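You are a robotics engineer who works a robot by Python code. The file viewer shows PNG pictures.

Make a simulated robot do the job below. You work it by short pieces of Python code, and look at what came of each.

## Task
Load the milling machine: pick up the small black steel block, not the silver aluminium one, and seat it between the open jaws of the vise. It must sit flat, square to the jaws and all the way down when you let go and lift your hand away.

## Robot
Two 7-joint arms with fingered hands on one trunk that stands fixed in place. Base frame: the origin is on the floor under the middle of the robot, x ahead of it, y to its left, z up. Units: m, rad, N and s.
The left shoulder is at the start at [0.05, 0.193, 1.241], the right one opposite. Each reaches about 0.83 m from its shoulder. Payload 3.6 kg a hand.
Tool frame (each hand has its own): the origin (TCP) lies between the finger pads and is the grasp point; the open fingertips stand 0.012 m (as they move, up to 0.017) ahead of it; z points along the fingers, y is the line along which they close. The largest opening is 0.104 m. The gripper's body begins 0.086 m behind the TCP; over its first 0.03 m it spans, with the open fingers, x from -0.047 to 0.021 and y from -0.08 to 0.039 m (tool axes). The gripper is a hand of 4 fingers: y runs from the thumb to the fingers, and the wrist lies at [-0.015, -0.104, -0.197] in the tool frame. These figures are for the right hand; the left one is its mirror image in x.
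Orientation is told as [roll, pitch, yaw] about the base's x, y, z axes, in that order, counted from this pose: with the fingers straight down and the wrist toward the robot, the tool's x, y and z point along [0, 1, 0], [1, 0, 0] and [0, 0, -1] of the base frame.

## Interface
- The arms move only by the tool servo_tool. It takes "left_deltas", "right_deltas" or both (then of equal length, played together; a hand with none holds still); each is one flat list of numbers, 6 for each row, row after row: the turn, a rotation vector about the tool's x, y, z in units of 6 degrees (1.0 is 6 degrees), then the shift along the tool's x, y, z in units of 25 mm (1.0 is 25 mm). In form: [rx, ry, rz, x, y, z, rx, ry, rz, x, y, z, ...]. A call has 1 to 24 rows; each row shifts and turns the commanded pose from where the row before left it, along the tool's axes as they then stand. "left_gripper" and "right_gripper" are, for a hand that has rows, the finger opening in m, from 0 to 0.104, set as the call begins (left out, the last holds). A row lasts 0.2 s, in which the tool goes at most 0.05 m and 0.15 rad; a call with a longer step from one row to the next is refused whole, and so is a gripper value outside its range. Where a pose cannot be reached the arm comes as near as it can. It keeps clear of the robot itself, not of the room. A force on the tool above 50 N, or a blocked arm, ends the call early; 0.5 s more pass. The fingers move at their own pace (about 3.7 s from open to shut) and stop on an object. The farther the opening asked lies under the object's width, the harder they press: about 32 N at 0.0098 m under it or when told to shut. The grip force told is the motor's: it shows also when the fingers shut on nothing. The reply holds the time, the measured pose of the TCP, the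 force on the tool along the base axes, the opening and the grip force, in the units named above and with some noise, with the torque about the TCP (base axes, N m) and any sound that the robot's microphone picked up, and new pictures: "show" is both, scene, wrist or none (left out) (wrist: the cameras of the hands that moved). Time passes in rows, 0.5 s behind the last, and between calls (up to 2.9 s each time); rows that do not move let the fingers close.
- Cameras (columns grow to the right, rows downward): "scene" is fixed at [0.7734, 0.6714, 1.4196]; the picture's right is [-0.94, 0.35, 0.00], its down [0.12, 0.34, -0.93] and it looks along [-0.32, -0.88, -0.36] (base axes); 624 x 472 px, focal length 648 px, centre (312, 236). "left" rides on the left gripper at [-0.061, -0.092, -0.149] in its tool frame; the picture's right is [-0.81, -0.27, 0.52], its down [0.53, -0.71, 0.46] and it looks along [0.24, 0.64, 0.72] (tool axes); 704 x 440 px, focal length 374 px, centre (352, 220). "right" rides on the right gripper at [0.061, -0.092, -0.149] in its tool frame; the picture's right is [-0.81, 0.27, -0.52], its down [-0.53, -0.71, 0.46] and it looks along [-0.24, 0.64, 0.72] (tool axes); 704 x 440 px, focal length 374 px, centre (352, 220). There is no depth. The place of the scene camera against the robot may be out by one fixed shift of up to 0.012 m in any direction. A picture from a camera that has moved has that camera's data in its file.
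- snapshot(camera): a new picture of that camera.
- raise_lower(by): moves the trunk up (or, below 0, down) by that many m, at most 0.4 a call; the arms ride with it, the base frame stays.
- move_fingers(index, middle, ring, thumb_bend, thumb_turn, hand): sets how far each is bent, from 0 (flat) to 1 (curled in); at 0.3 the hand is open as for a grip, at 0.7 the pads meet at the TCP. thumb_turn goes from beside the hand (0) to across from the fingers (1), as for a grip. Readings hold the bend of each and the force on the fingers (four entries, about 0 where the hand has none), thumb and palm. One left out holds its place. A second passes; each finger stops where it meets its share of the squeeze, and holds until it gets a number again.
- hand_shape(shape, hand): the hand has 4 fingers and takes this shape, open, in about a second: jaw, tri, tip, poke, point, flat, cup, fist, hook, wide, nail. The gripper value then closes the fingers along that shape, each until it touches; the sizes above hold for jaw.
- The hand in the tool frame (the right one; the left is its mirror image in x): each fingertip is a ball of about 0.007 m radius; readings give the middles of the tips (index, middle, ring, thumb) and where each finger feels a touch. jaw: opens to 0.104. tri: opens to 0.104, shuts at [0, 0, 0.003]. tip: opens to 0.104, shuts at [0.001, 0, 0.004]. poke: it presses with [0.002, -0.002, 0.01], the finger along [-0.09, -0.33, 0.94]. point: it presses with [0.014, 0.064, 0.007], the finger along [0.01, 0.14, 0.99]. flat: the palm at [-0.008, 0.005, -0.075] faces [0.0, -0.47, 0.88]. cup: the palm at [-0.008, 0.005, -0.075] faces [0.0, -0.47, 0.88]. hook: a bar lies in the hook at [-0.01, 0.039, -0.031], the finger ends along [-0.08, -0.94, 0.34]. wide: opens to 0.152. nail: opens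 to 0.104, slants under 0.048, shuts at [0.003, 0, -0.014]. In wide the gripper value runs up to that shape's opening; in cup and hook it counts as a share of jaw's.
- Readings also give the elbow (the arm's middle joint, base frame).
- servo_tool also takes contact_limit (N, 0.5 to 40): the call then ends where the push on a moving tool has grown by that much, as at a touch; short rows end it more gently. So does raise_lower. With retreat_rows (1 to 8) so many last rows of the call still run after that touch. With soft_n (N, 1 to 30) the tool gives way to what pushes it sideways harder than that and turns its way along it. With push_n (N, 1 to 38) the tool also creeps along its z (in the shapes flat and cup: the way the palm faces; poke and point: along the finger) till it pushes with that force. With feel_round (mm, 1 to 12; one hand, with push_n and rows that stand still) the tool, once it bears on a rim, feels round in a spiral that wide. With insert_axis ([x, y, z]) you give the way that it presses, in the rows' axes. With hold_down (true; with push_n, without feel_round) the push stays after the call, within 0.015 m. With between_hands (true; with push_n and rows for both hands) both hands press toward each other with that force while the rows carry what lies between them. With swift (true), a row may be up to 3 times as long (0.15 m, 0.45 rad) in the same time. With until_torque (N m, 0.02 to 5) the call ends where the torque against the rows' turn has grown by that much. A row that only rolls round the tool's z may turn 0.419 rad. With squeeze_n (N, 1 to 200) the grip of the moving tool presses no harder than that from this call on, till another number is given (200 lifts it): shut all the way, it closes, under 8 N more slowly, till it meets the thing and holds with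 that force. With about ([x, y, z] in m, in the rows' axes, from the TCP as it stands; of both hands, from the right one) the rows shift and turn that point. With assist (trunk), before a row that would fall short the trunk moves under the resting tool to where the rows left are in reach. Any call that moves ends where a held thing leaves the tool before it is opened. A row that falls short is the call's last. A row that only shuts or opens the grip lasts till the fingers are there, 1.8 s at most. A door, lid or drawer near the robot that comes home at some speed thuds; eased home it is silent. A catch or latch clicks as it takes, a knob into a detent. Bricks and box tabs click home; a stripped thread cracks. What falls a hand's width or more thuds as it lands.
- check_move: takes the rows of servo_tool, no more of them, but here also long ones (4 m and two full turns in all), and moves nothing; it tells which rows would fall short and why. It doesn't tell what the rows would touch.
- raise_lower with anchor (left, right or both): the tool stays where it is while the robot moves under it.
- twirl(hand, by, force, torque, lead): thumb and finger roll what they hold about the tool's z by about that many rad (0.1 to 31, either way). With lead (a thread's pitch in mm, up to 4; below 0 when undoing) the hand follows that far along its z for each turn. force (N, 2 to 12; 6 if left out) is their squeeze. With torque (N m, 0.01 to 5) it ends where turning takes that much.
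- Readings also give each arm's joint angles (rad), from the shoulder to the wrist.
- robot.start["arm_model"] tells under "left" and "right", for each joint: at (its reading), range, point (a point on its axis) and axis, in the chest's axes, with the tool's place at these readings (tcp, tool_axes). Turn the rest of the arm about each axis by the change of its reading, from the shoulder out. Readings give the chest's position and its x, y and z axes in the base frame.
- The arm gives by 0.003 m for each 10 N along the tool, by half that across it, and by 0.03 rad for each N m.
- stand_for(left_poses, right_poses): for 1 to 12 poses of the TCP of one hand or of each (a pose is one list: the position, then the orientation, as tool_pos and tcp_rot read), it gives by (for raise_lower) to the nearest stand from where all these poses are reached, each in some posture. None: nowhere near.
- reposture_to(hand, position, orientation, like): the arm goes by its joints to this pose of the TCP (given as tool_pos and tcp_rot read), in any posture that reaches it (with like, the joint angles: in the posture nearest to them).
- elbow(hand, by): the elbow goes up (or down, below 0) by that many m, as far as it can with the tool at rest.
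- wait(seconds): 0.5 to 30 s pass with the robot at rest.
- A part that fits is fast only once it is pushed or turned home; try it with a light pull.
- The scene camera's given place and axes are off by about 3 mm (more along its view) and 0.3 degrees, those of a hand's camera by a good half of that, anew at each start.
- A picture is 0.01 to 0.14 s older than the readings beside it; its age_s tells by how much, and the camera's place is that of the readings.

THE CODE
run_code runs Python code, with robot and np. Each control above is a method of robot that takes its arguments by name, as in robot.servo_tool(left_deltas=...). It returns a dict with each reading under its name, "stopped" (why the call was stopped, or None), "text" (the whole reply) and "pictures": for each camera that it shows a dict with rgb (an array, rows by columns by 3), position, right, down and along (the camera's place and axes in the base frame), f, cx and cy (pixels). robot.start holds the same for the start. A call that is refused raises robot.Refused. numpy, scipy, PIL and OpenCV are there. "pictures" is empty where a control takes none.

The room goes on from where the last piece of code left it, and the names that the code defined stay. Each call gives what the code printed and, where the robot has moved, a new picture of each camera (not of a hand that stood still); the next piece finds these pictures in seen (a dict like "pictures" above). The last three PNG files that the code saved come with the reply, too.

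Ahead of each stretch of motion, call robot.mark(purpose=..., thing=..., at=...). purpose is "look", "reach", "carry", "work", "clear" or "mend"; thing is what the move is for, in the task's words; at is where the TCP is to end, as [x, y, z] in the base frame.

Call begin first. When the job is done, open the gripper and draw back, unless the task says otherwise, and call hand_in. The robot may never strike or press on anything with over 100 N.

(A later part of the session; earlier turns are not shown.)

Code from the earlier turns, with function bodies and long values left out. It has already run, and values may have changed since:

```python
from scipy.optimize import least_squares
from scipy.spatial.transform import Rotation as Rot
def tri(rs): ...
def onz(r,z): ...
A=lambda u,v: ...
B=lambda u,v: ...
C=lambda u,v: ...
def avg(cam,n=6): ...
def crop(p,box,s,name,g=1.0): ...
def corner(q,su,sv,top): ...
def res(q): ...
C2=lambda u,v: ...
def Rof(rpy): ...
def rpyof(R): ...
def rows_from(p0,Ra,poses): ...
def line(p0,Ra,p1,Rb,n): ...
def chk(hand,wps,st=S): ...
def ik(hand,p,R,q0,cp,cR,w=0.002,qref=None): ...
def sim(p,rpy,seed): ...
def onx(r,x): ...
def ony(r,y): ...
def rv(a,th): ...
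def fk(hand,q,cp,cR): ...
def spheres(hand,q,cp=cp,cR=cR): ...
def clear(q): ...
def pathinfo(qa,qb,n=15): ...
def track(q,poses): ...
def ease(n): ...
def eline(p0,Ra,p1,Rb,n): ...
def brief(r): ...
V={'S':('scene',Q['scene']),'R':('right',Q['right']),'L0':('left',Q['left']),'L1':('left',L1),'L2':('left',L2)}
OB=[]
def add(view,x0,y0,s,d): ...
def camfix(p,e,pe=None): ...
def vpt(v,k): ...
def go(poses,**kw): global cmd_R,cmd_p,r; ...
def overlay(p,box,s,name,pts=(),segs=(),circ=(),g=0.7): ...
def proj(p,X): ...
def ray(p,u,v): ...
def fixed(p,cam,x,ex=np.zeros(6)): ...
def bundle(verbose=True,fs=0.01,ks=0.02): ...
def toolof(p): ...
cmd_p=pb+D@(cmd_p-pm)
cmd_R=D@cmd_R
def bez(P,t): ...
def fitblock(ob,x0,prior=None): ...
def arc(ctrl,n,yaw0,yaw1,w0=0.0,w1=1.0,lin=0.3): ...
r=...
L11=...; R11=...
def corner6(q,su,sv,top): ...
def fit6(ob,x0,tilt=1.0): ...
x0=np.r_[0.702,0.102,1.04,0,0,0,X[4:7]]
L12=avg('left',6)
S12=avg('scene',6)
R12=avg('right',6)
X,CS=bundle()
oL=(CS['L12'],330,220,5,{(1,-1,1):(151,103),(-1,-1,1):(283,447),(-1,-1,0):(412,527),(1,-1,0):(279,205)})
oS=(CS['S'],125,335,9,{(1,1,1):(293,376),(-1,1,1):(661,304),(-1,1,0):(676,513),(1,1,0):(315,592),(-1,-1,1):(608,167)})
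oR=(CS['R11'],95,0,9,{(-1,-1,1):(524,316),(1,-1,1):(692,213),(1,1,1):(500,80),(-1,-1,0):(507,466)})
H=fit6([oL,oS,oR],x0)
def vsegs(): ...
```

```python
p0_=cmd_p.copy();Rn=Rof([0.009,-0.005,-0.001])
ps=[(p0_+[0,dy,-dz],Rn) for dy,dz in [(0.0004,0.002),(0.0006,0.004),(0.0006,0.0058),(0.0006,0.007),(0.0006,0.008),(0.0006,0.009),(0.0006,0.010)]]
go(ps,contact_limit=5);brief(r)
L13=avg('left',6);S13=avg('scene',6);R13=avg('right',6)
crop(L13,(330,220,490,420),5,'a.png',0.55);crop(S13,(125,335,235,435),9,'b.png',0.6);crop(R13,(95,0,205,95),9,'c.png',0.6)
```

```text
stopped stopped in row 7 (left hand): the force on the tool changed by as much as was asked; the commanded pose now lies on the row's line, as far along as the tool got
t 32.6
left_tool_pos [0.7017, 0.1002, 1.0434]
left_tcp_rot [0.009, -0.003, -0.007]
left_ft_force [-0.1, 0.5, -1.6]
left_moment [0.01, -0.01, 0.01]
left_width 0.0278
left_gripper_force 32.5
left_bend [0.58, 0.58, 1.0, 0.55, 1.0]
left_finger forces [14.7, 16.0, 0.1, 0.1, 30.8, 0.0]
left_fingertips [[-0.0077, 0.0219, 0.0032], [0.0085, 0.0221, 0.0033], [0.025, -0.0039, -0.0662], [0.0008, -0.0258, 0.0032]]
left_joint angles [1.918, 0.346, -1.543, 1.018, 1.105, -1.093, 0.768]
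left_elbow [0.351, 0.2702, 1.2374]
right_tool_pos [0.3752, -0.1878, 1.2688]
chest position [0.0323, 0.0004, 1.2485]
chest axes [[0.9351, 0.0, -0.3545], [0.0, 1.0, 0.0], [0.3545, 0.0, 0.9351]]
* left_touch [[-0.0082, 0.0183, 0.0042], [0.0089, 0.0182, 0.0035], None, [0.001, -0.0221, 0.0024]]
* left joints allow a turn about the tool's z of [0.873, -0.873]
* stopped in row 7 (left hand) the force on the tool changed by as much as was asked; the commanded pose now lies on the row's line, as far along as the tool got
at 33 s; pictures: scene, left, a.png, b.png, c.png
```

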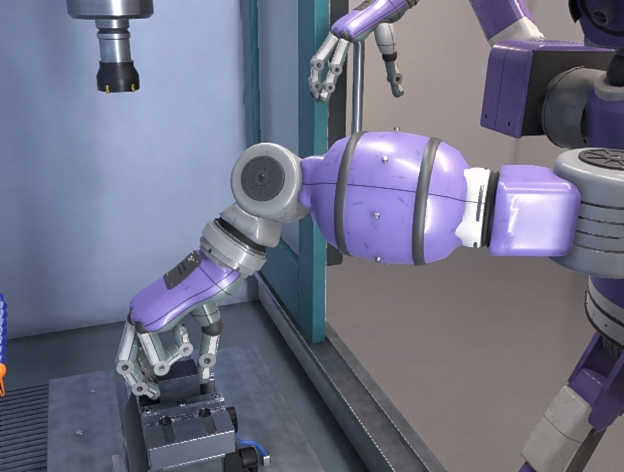

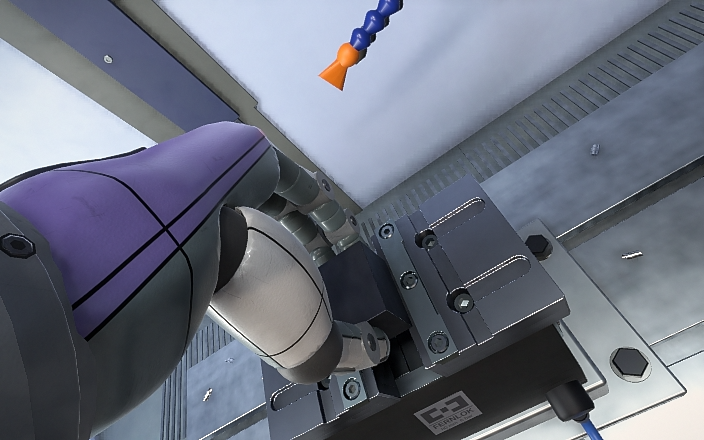

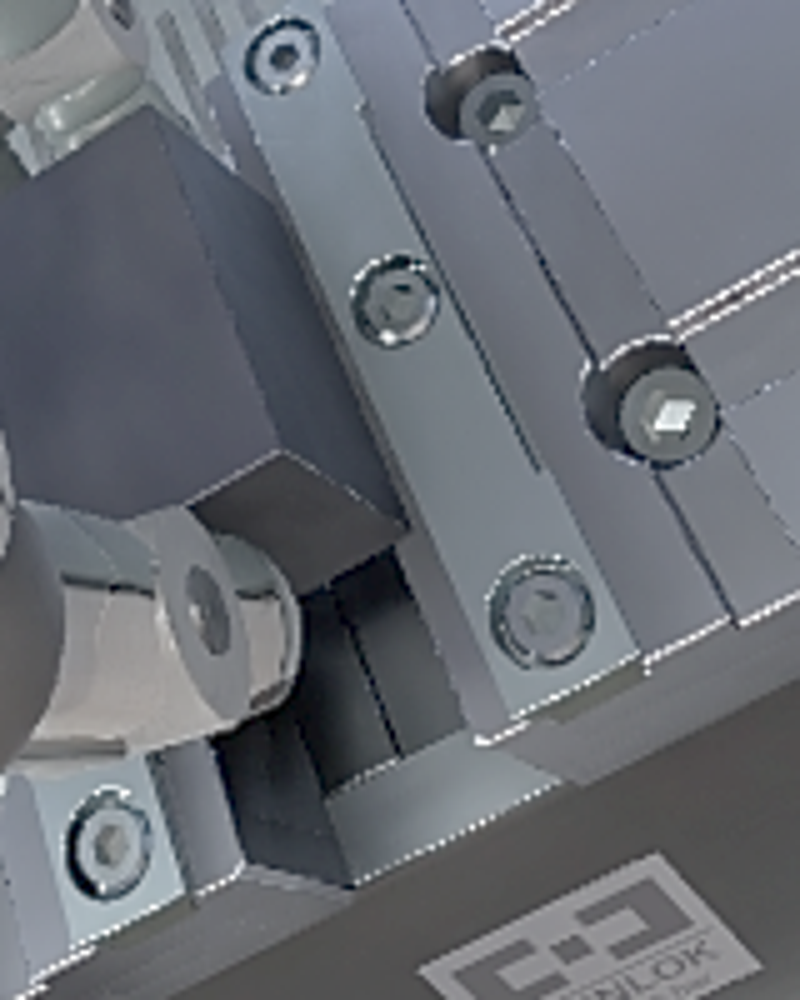

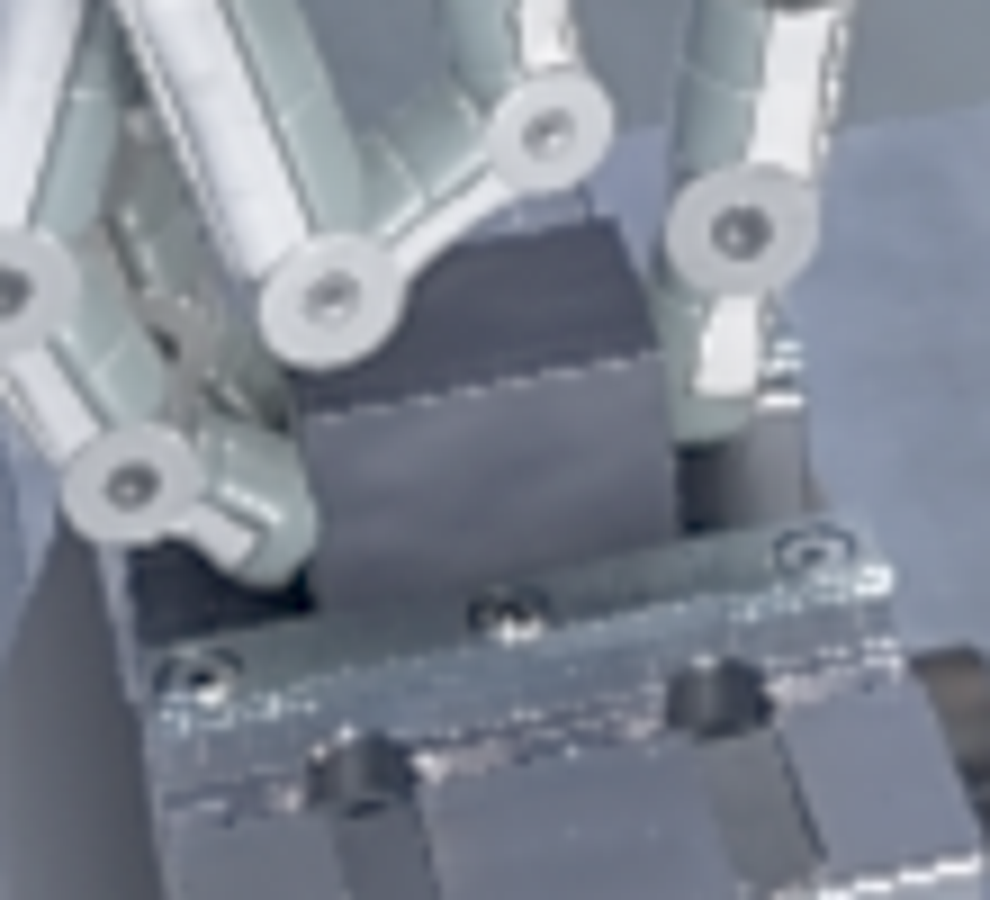

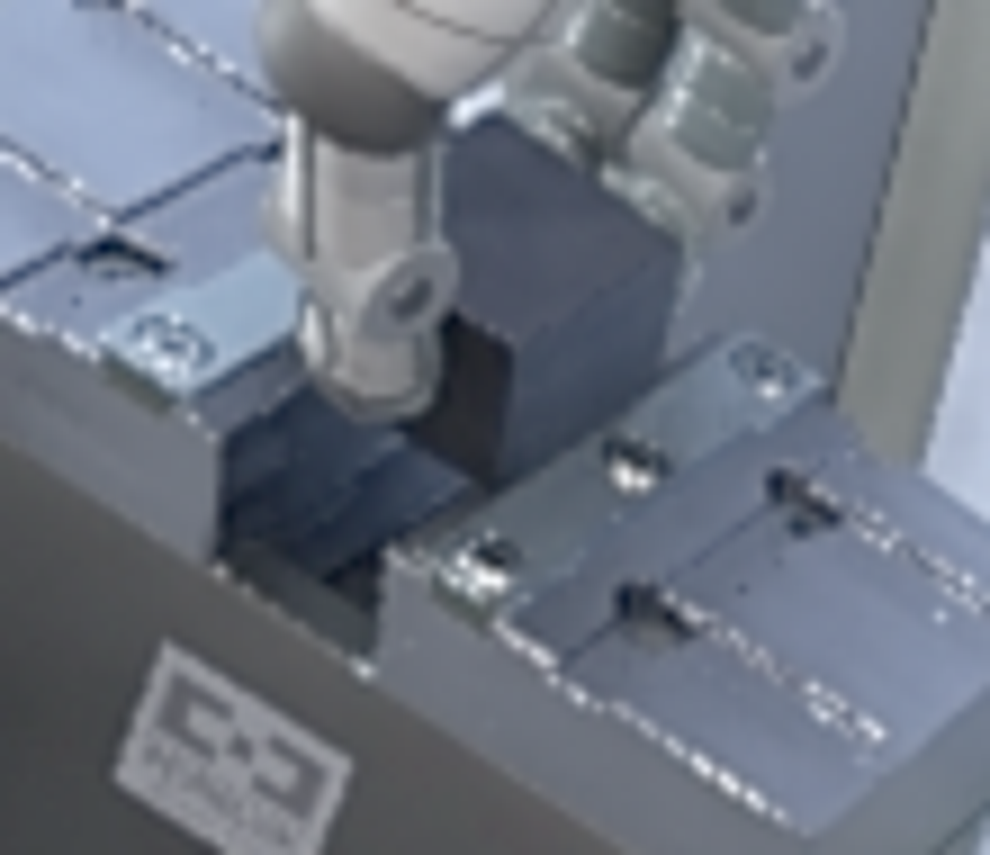

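```python
OB[:]=[o for o in OB if not(o[0]=='L12' and o[1]=='iL0')]
V['L13']=('left',L13)
add('L13',330,220,5,dict(bR2=(282,56),bR1=(396,301),bR0=(541,612),bL0=(108,843),eL0=(246,866),eR0=(477,745),eR2=(208,80),iR0=(510,717)))
X,CS=bundle(verbose=False)
oL=(CS['L13'],330,220,5,{(1,-1,1):(150,104),(-1,-1,1):(282,449),(-1,-1,0):(411,527),(1,-1,0):(278,205)})
oS=(CS['S'],125,335,9,{(1,1,1):(299,422),(-1,1,1):(666,350),(-1,-1,1):(613,214)})
oR=(CS['R11'],95,0,9,{(-1,-1,1):(514,346),(1,-1,1):(682,243),(1,1,1):(492,110)})
H=fit6([oL,oS,oR],x0);fit6([oL,oS],x0);
```

```text
rel to seat mm [-0.3134 -0.2144  1.0557] deg [-0.2594  0.2108 -0.3361] dims [0.0393 0.0299 0.0271] sd [0.2031 0.2101 0.3124] [0.3661 0.3642 0.2648] rms 0.2620564427466849
rel to seat mm [-0.2829 -0.1121  1.062 ] deg [-0.1674  0.1003 -0.3376] dims [0.0393 0.03   0.0271] sd [0.2119 0.234  0.3183] [0.3914 0.3818 0.2791] rms 0.28139243304607636
at 33 s; pictures: none, as the robot has not moved
```

```python
robot.mark(purpose='work',thing='small black steel block',at=[0.7017,0.1002,1.0428])
r=robot.servo_tool(left_deltas=[0,0,0,0,0,0.0010/0.025]*2+[0.0]*18)
brief(r)
L14=avg('left',6);S14=avg('scene',6)
crop(L14,(330,220,490,420),5,'a.png',0.55);crop(S14,(125,335,235,435),9,'b.png',0.6)
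```

```text
stopped None
t 33.6
left_tool_pos [0.7016, 0.1001, 1.0432]
left_tcp_rot [0.009, -0.003, -0.007]
left_ft_force [0.1, 0.6, 2.5]
left_moment [0.02, -0.08, -0.01]
left_width 0.0278
left_gripper_force 32.2
left_bend [0.58, 0.58, 1.0, 0.55, 1.0]
left_finger forces [15.0, 16.1, 0.1, 0.0, 31.1, 0.0]
left_fingertips [[-0.0077, 0.0219, 0.0032], [0.0085, 0.0221, 0.0033], [0.025, -0.0039, -0.0662], [0.0008, -0.0258, 0.0032]]
left_joint angles [1.916, 0.346, -1.541, 1.018, 1.105, -1.091, 0.77]
left_elbow [0.351, 0.2702, 1.2374]
right_tool_pos [0.3749, -0.1878, 1.2688]
chest position [0.032, 0.0004, 1.2486]
chest axes [[0.9352, 0.0, -0.3541], [0.0, 1.0, 0.0], [0.3541, 0.0, 0.9352]]
* left_mean force [-0.57, 0.08, 1.9]
* left_touch [[-0.0083, 0.0187, 0.0036], [0.0093, 0.0185, 0.004], None, [0.0009, -0.0222, 0.0033]]
* right_mean force [0.14, -0.2, 0.12]
* left joints allow a turn about the tool's z of [0.873, -0.873]
at 34 s; pictures: scene, a.png, b.png
```

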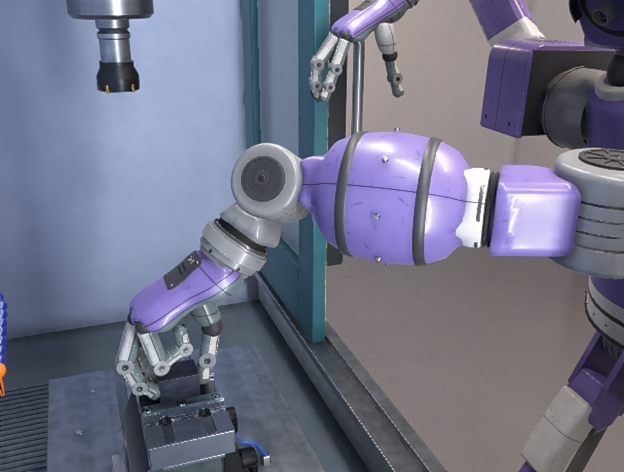

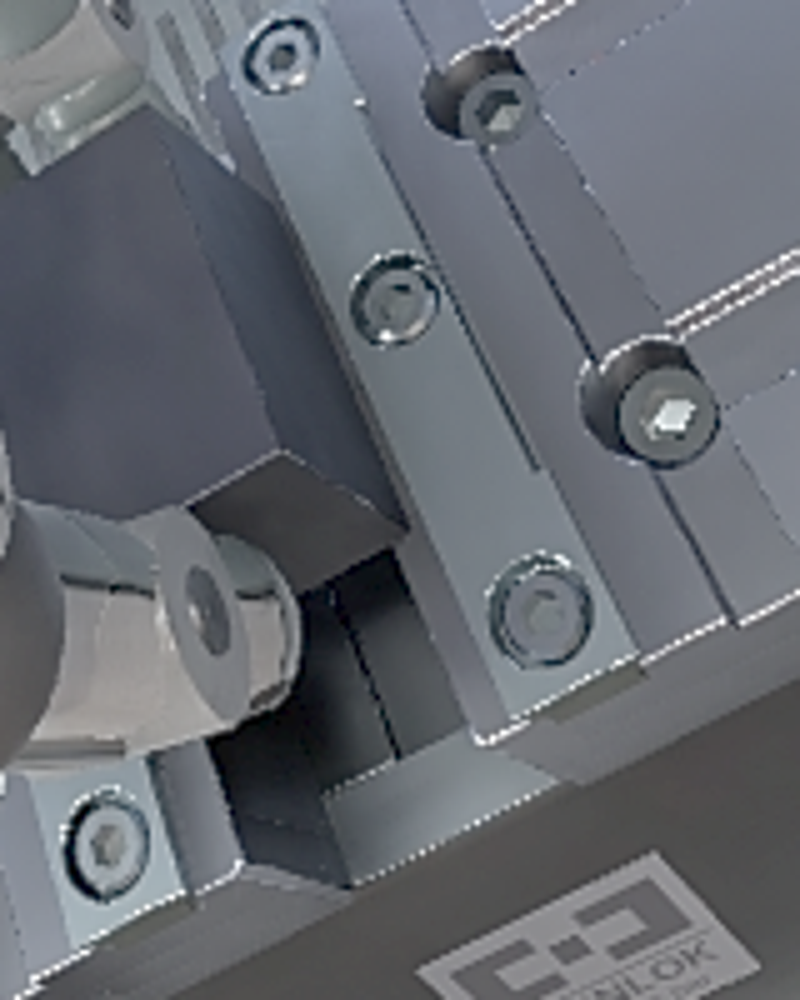

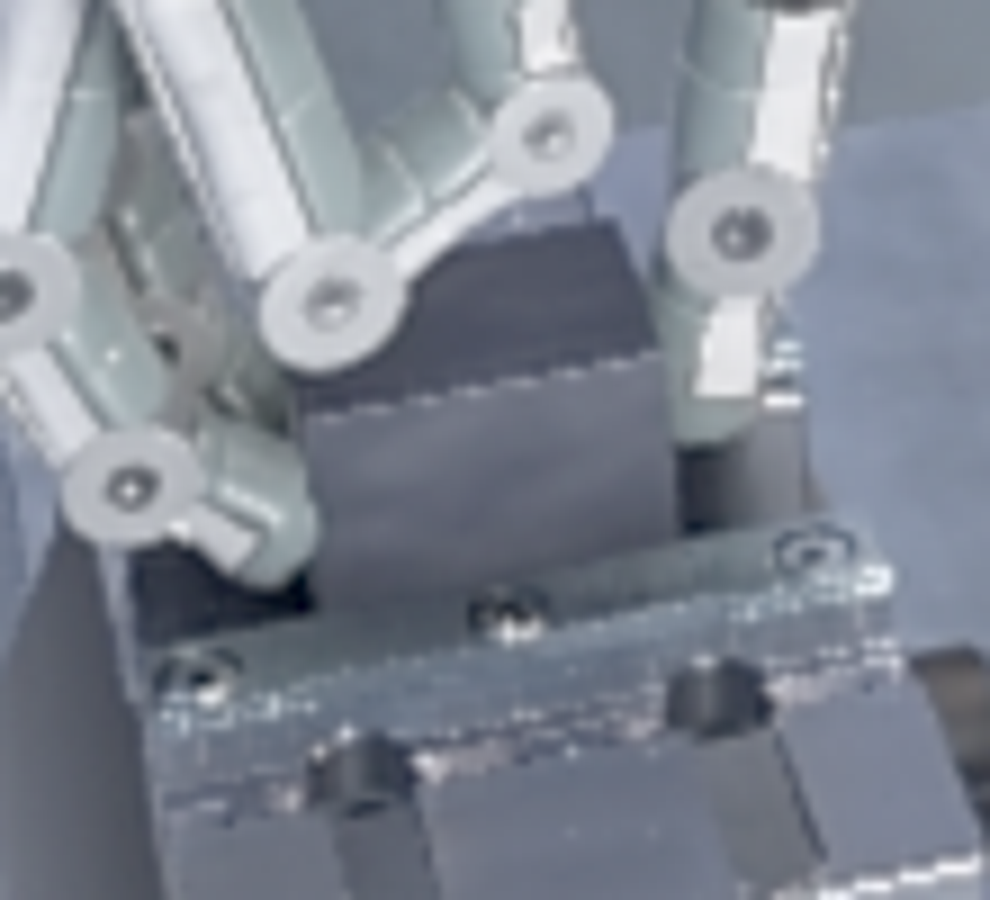

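```python
robot.mark(purpose='clear',thing='small black steel block',at=[0.56,0.13,1.15])
r=robot.servo_tool(left_deltas=[0.0]*6,left_gripper=0.064)
brief(r)
L15=avg('left',6);S15=avg('scene',6)
crop(L15,(330,220,490,420),5,'a.png',0.55);crop(S15,(125,335,235,435),9,'b.png',0.6)
```

```text
stopped None
t 36.0
left_tool_pos [0.7016, 0.1002, 1.0434]
left_tcp_rot [0.009, -0.001, -0.007]
left_ft_force [0.6, 0.0, 0.3]
left_moment [0.01, 0.0, 0.0]
left_width 0.0635
left_gripper_force 0.1
left_bend [0.45, 0.46, 0.95, 0.46, 0.99]
left_finger forces [0.0, 0.0, 0.0, 0.1, 0.0, 0.1]
left_fingertips [[-0.0076, 0.0392, 0.0039], [0.0092, 0.0388, 0.0038], [0.0256, -0.008, -0.0556], [-0.0006, -0.04, 0.0027]]
left_joint angles [1.916, 0.346, -1.541, 1.016, 1.105, -1.093, 0.768]
left_elbow [0.351, 0.2702, 1.2374]
right_tool_pos [0.3751, -0.1878, 1.2689]
chest position [0.0322, 0.0004, 1.2486]
chest axes [[0.9351, 0.0, -0.3543], [0.0, 1.0, 0.0], [0.3543, 0.0, 0.9351]]
* left_mean force [0.11, 0.0, -0.27]
* right_mean force [0.08, 0.01, -0.31]
* left joints allow a turn about the tool's z of [0.873, -0.873]
at 36 s; pictures: scene, left, a.png, b.png
```

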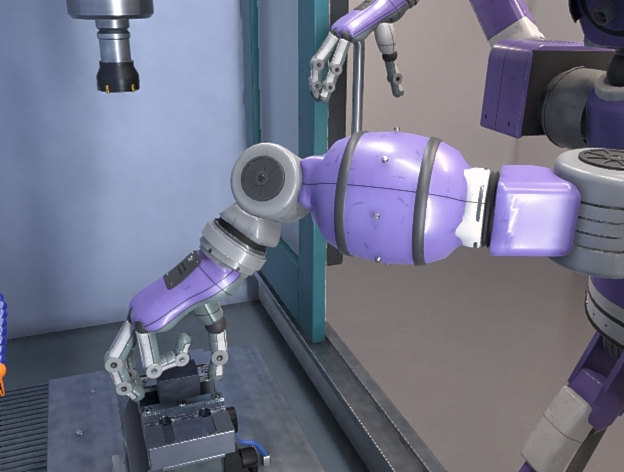

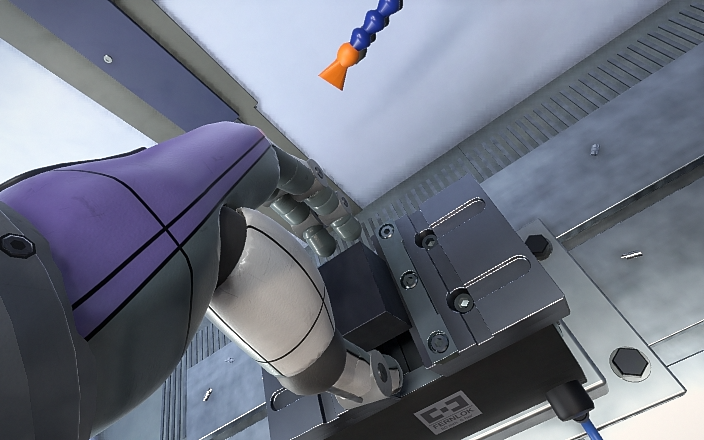

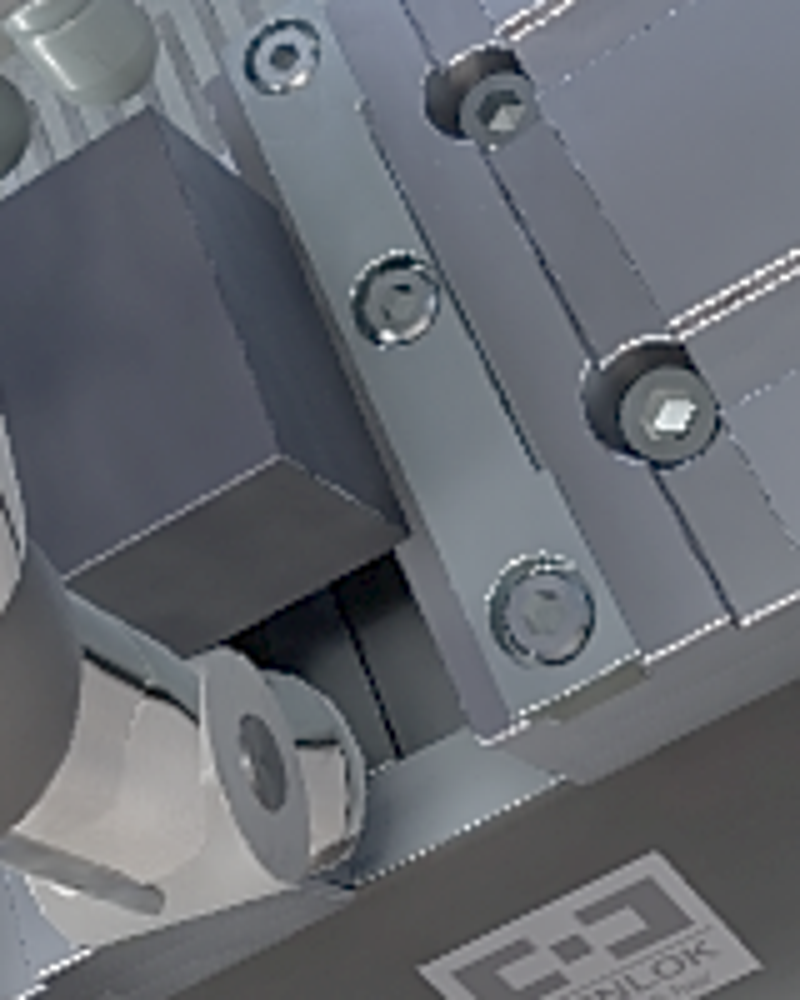

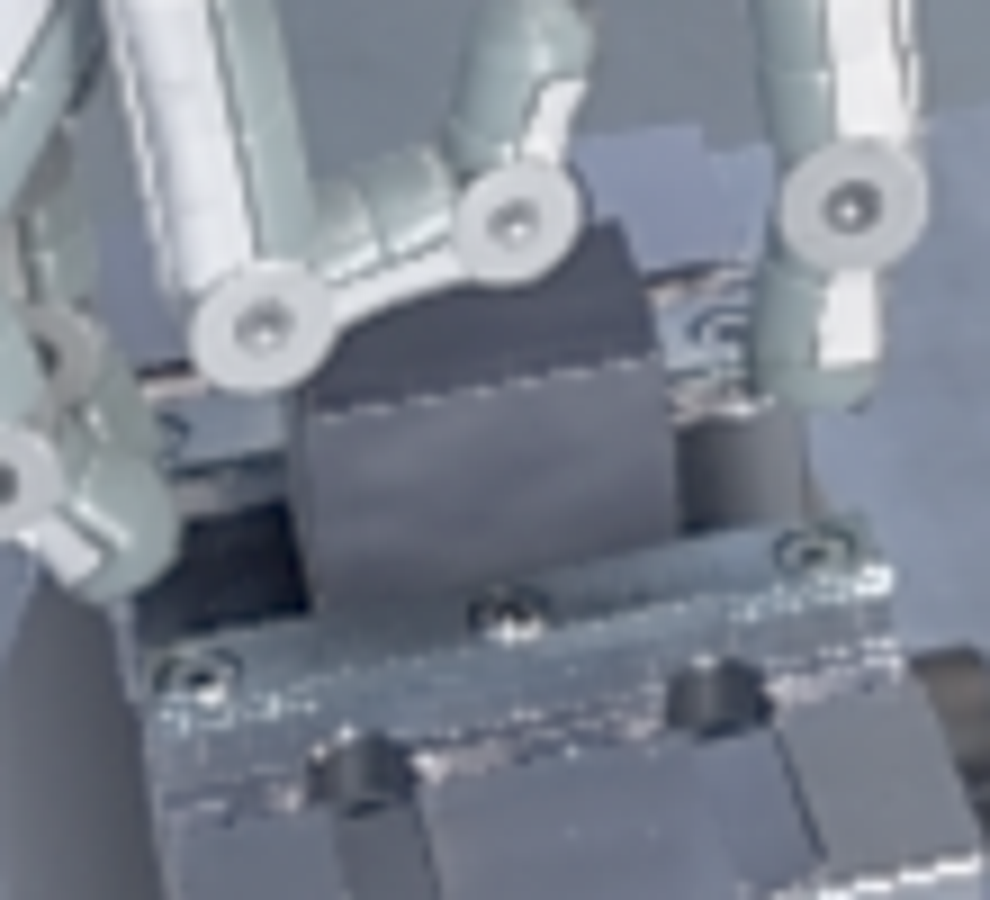

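```python
cmd_p=np.array(r['left_tool_pos']);cmd_R=Rof(r['left_tcp_rot'])
end=np.array([0.58,0.125,1.15])
robot.mark(purpose='clear',thing='small black steel block',at=list(map(float,end)))
poses=arc([cmd_p,cmd_p+[0,0,0.06],cmd_p+[0,0,0.105],end],11,-0.007,0.0,lin=0.45)
print(np.array([p for p,R in poses]).round(3))
c=robot.check_move(left_deltas=rows_from(cmd_p,cmd_R,poses));print(c['text'])
assert all(p[2]>1.078 for p,R in poses if p[0]<0.696)
if 'every row is in reach' in c['text']:
    go(poses,left_gripper=0.104);brief(r)
    L16=avg('left',6);S16=avg('scene',6);R16=avg('right',6)
    u,v=proj(L16,X[7:10]).astype(int);box=(u-60,v-65,u+60,v+55);print(box)
    crop(L16,box,8,'a.png',0.6);crop(S16,(125,335,235,435),9,'b.png',0.6);crop(R16,(95,0,205,95),9,'c.png',0.6)
```

```text
[[0.702 0.1   1.054]
 [0.701 0.1   1.069]
 [0.699 0.101 1.087]
 [0.694 0.102 1.106]
 [0.681 0.104 1.124]
 [0.663 0.108 1.136]
 [0.642 0.112 1.143]
 [0.622 0.116 1.147]
 [0.605 0.12  1.149]
 [0.59  0.123 1.15 ]
 [0.58  0.125 1.15 ]]
every row is in reach
left fingertips at the last pose, as now bent (base frame): [[0.619, 0.118, 1.143], [0.619, 0.135, 1.143], [0.572, 0.15, 1.203], [0.54, 0.125, 1.144]]
stopped None
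t 38.7
left_tool_pos [0.5792, 0.1244, 1.1478]
left_tcp_rot [0.0, -0.001, 0.001]
left_ft_force [0.5, 0.2, 0.6]
left_moment [0.04, -0.02, -0.02]
left_width 0.0988
left_gripper_force 0.0
left_bend [0.3, 0.3, 0.95, 0.33, 0.97]
left_finger forces [0.0, 0.1, 0.0, 0.0, 0.0, 0.0]
left_fingertips [[-0.0095, 0.0585, 0.0029], [0.0084, 0.0585, 0.004], [0.0256, -0.008, -0.0556], [0.0002, -0.0585, 0.0021]]
left_joint angles [2.11, 0.688, -1.48, 1.7, 1.18, -1.412, 1.028]
left_elbow [0.3049, 0.3707, 1.2856]
right_tool_pos [0.375, -0.1877, 1.2691]
chest position [0.0324, -0.0004, 1.2475]
chest axes [[0.9343, 0.0, -0.3565], [0.0, 1.0, 0.0], [0.3565, 0.0, 0.9343]]
* left joints allow a turn about the tool's z of [1.92, -1.92]
(np.int64(348), np.int64(141), np.int64(468), np.int64(261))
at 39 s; pictures: scene, left, a.png, b.png, c.png
```

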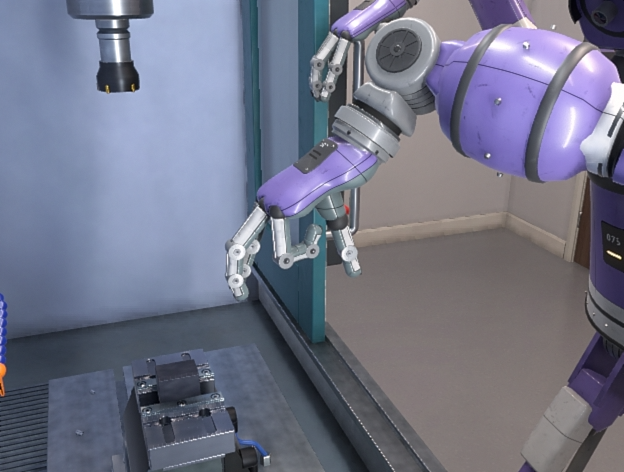

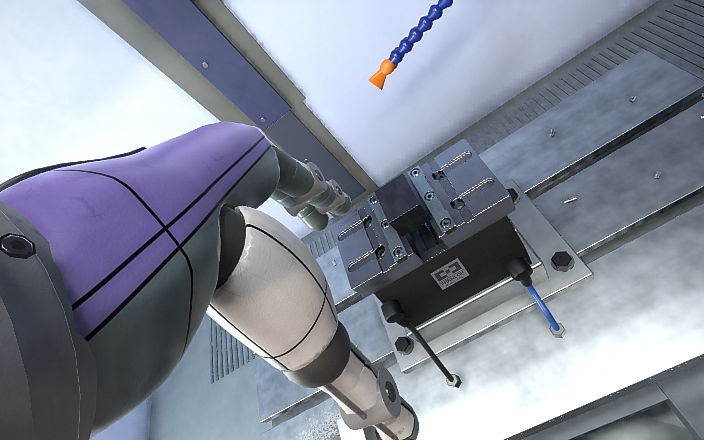

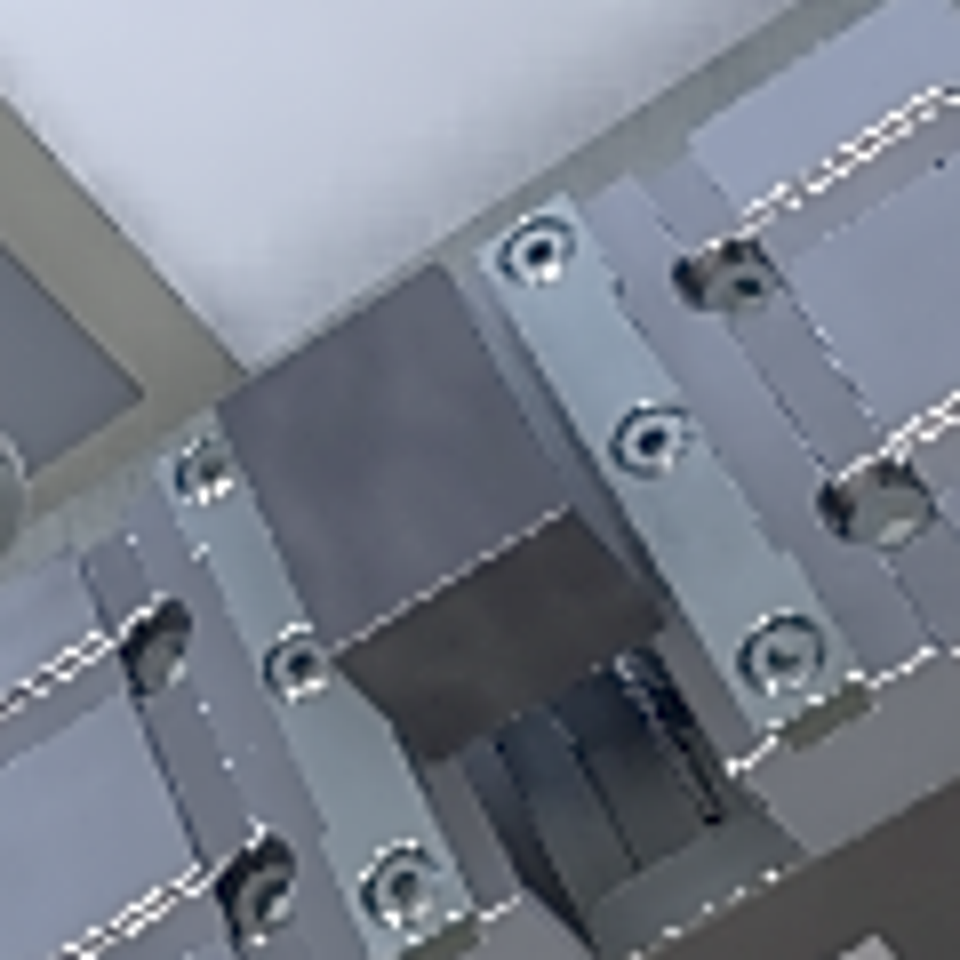

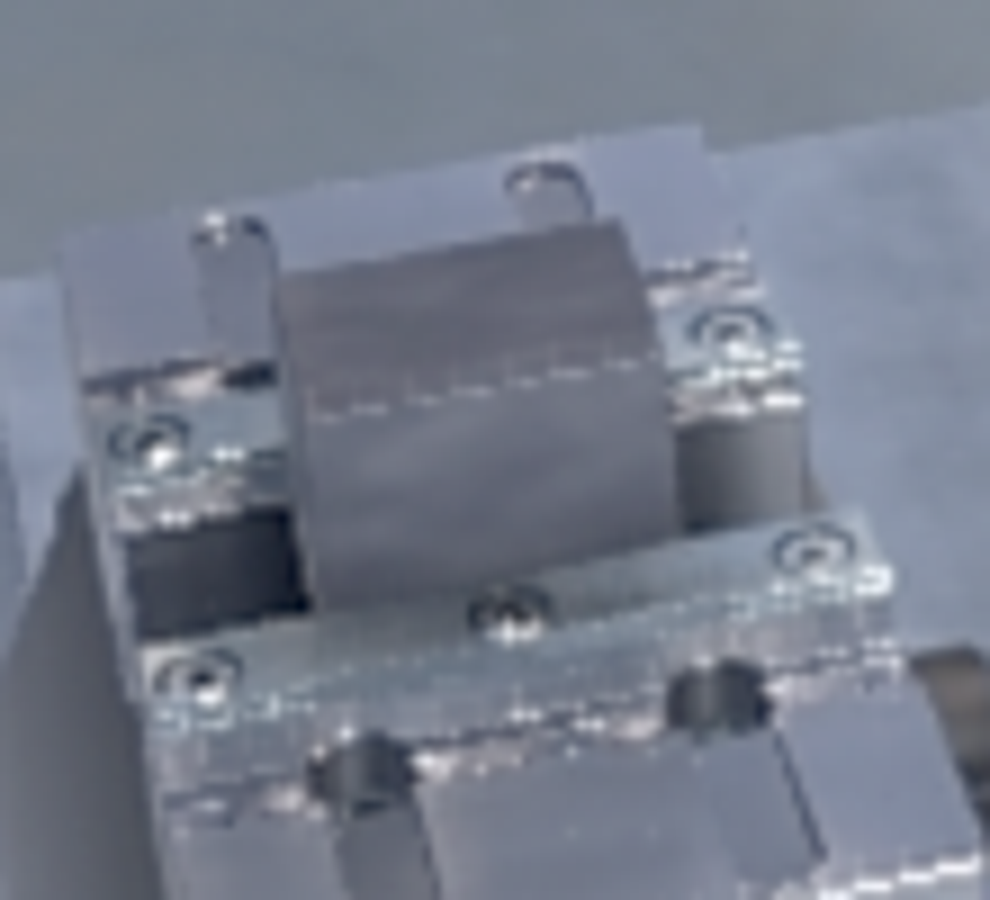

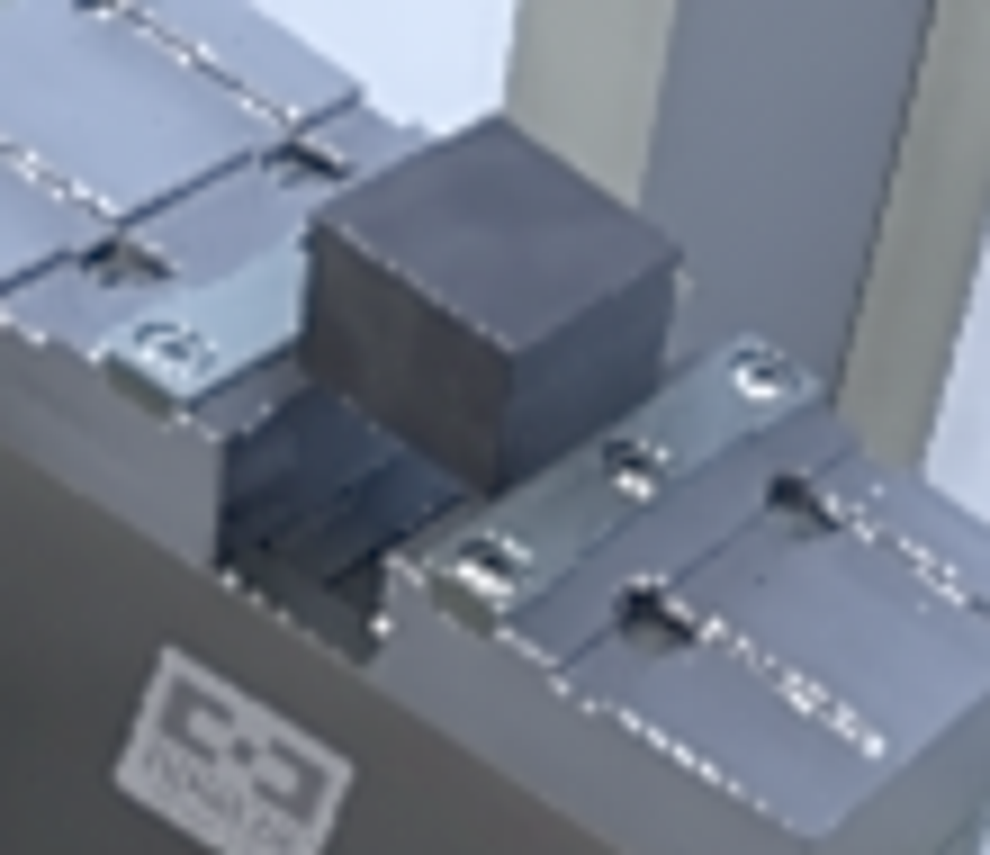

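```python
V['L16']=('left',L16)
add('L16',348,141,8,dict(bR2=(538,249),bR1=(651,438),bR0=(782,655),bL0=(401,885),bL1=(298,663),bL2=(208,468),eL0=(521,903),eR0=(728,772)))
X,CS=bundle(verbose=False)
oL=(CS['L16'],348,141,8,{(1,-1,1):(435,263),(-1,-1,1):(571,505),(-1,1,1):(329,657),(1,1,1):(212,405),(-1,-1,0):(670,622),(-1,1,0):(432,768)})
oS=(CS['S'],125,335,9,{(1,1,1):(299,422),(-1,1,1):(666,353),(-1,-1,1):(618,217),(1,-1,1):(268,277)})
oR=(CS['R11'],95,0,9,{(-1,-1,1):(514,350),(1,-1,1):(684,248),(1,1,1):(494,112),(-1,1,1):(311,213)})
H=fit6([oL,oS,oR],x0);print('foot below jaw tops mm',(X[9]-H[2])*1000)
```

```text
rel to seat mm [-0.3702 -0.1239  0.5788] deg [-0.0495  0.0215 -0.4093] dims [0.0397 0.0301 0.0272] sd [0.2483 0.2127 0.2991] [0.4456 0.4354 0.3106] rms 0.3436509750444607
foot below jaw tops mm 3.6066309744269276
at 39 s; pictures: none, as the robot has not moved
```

Request:
hand_in()

```text
Handed in.
```

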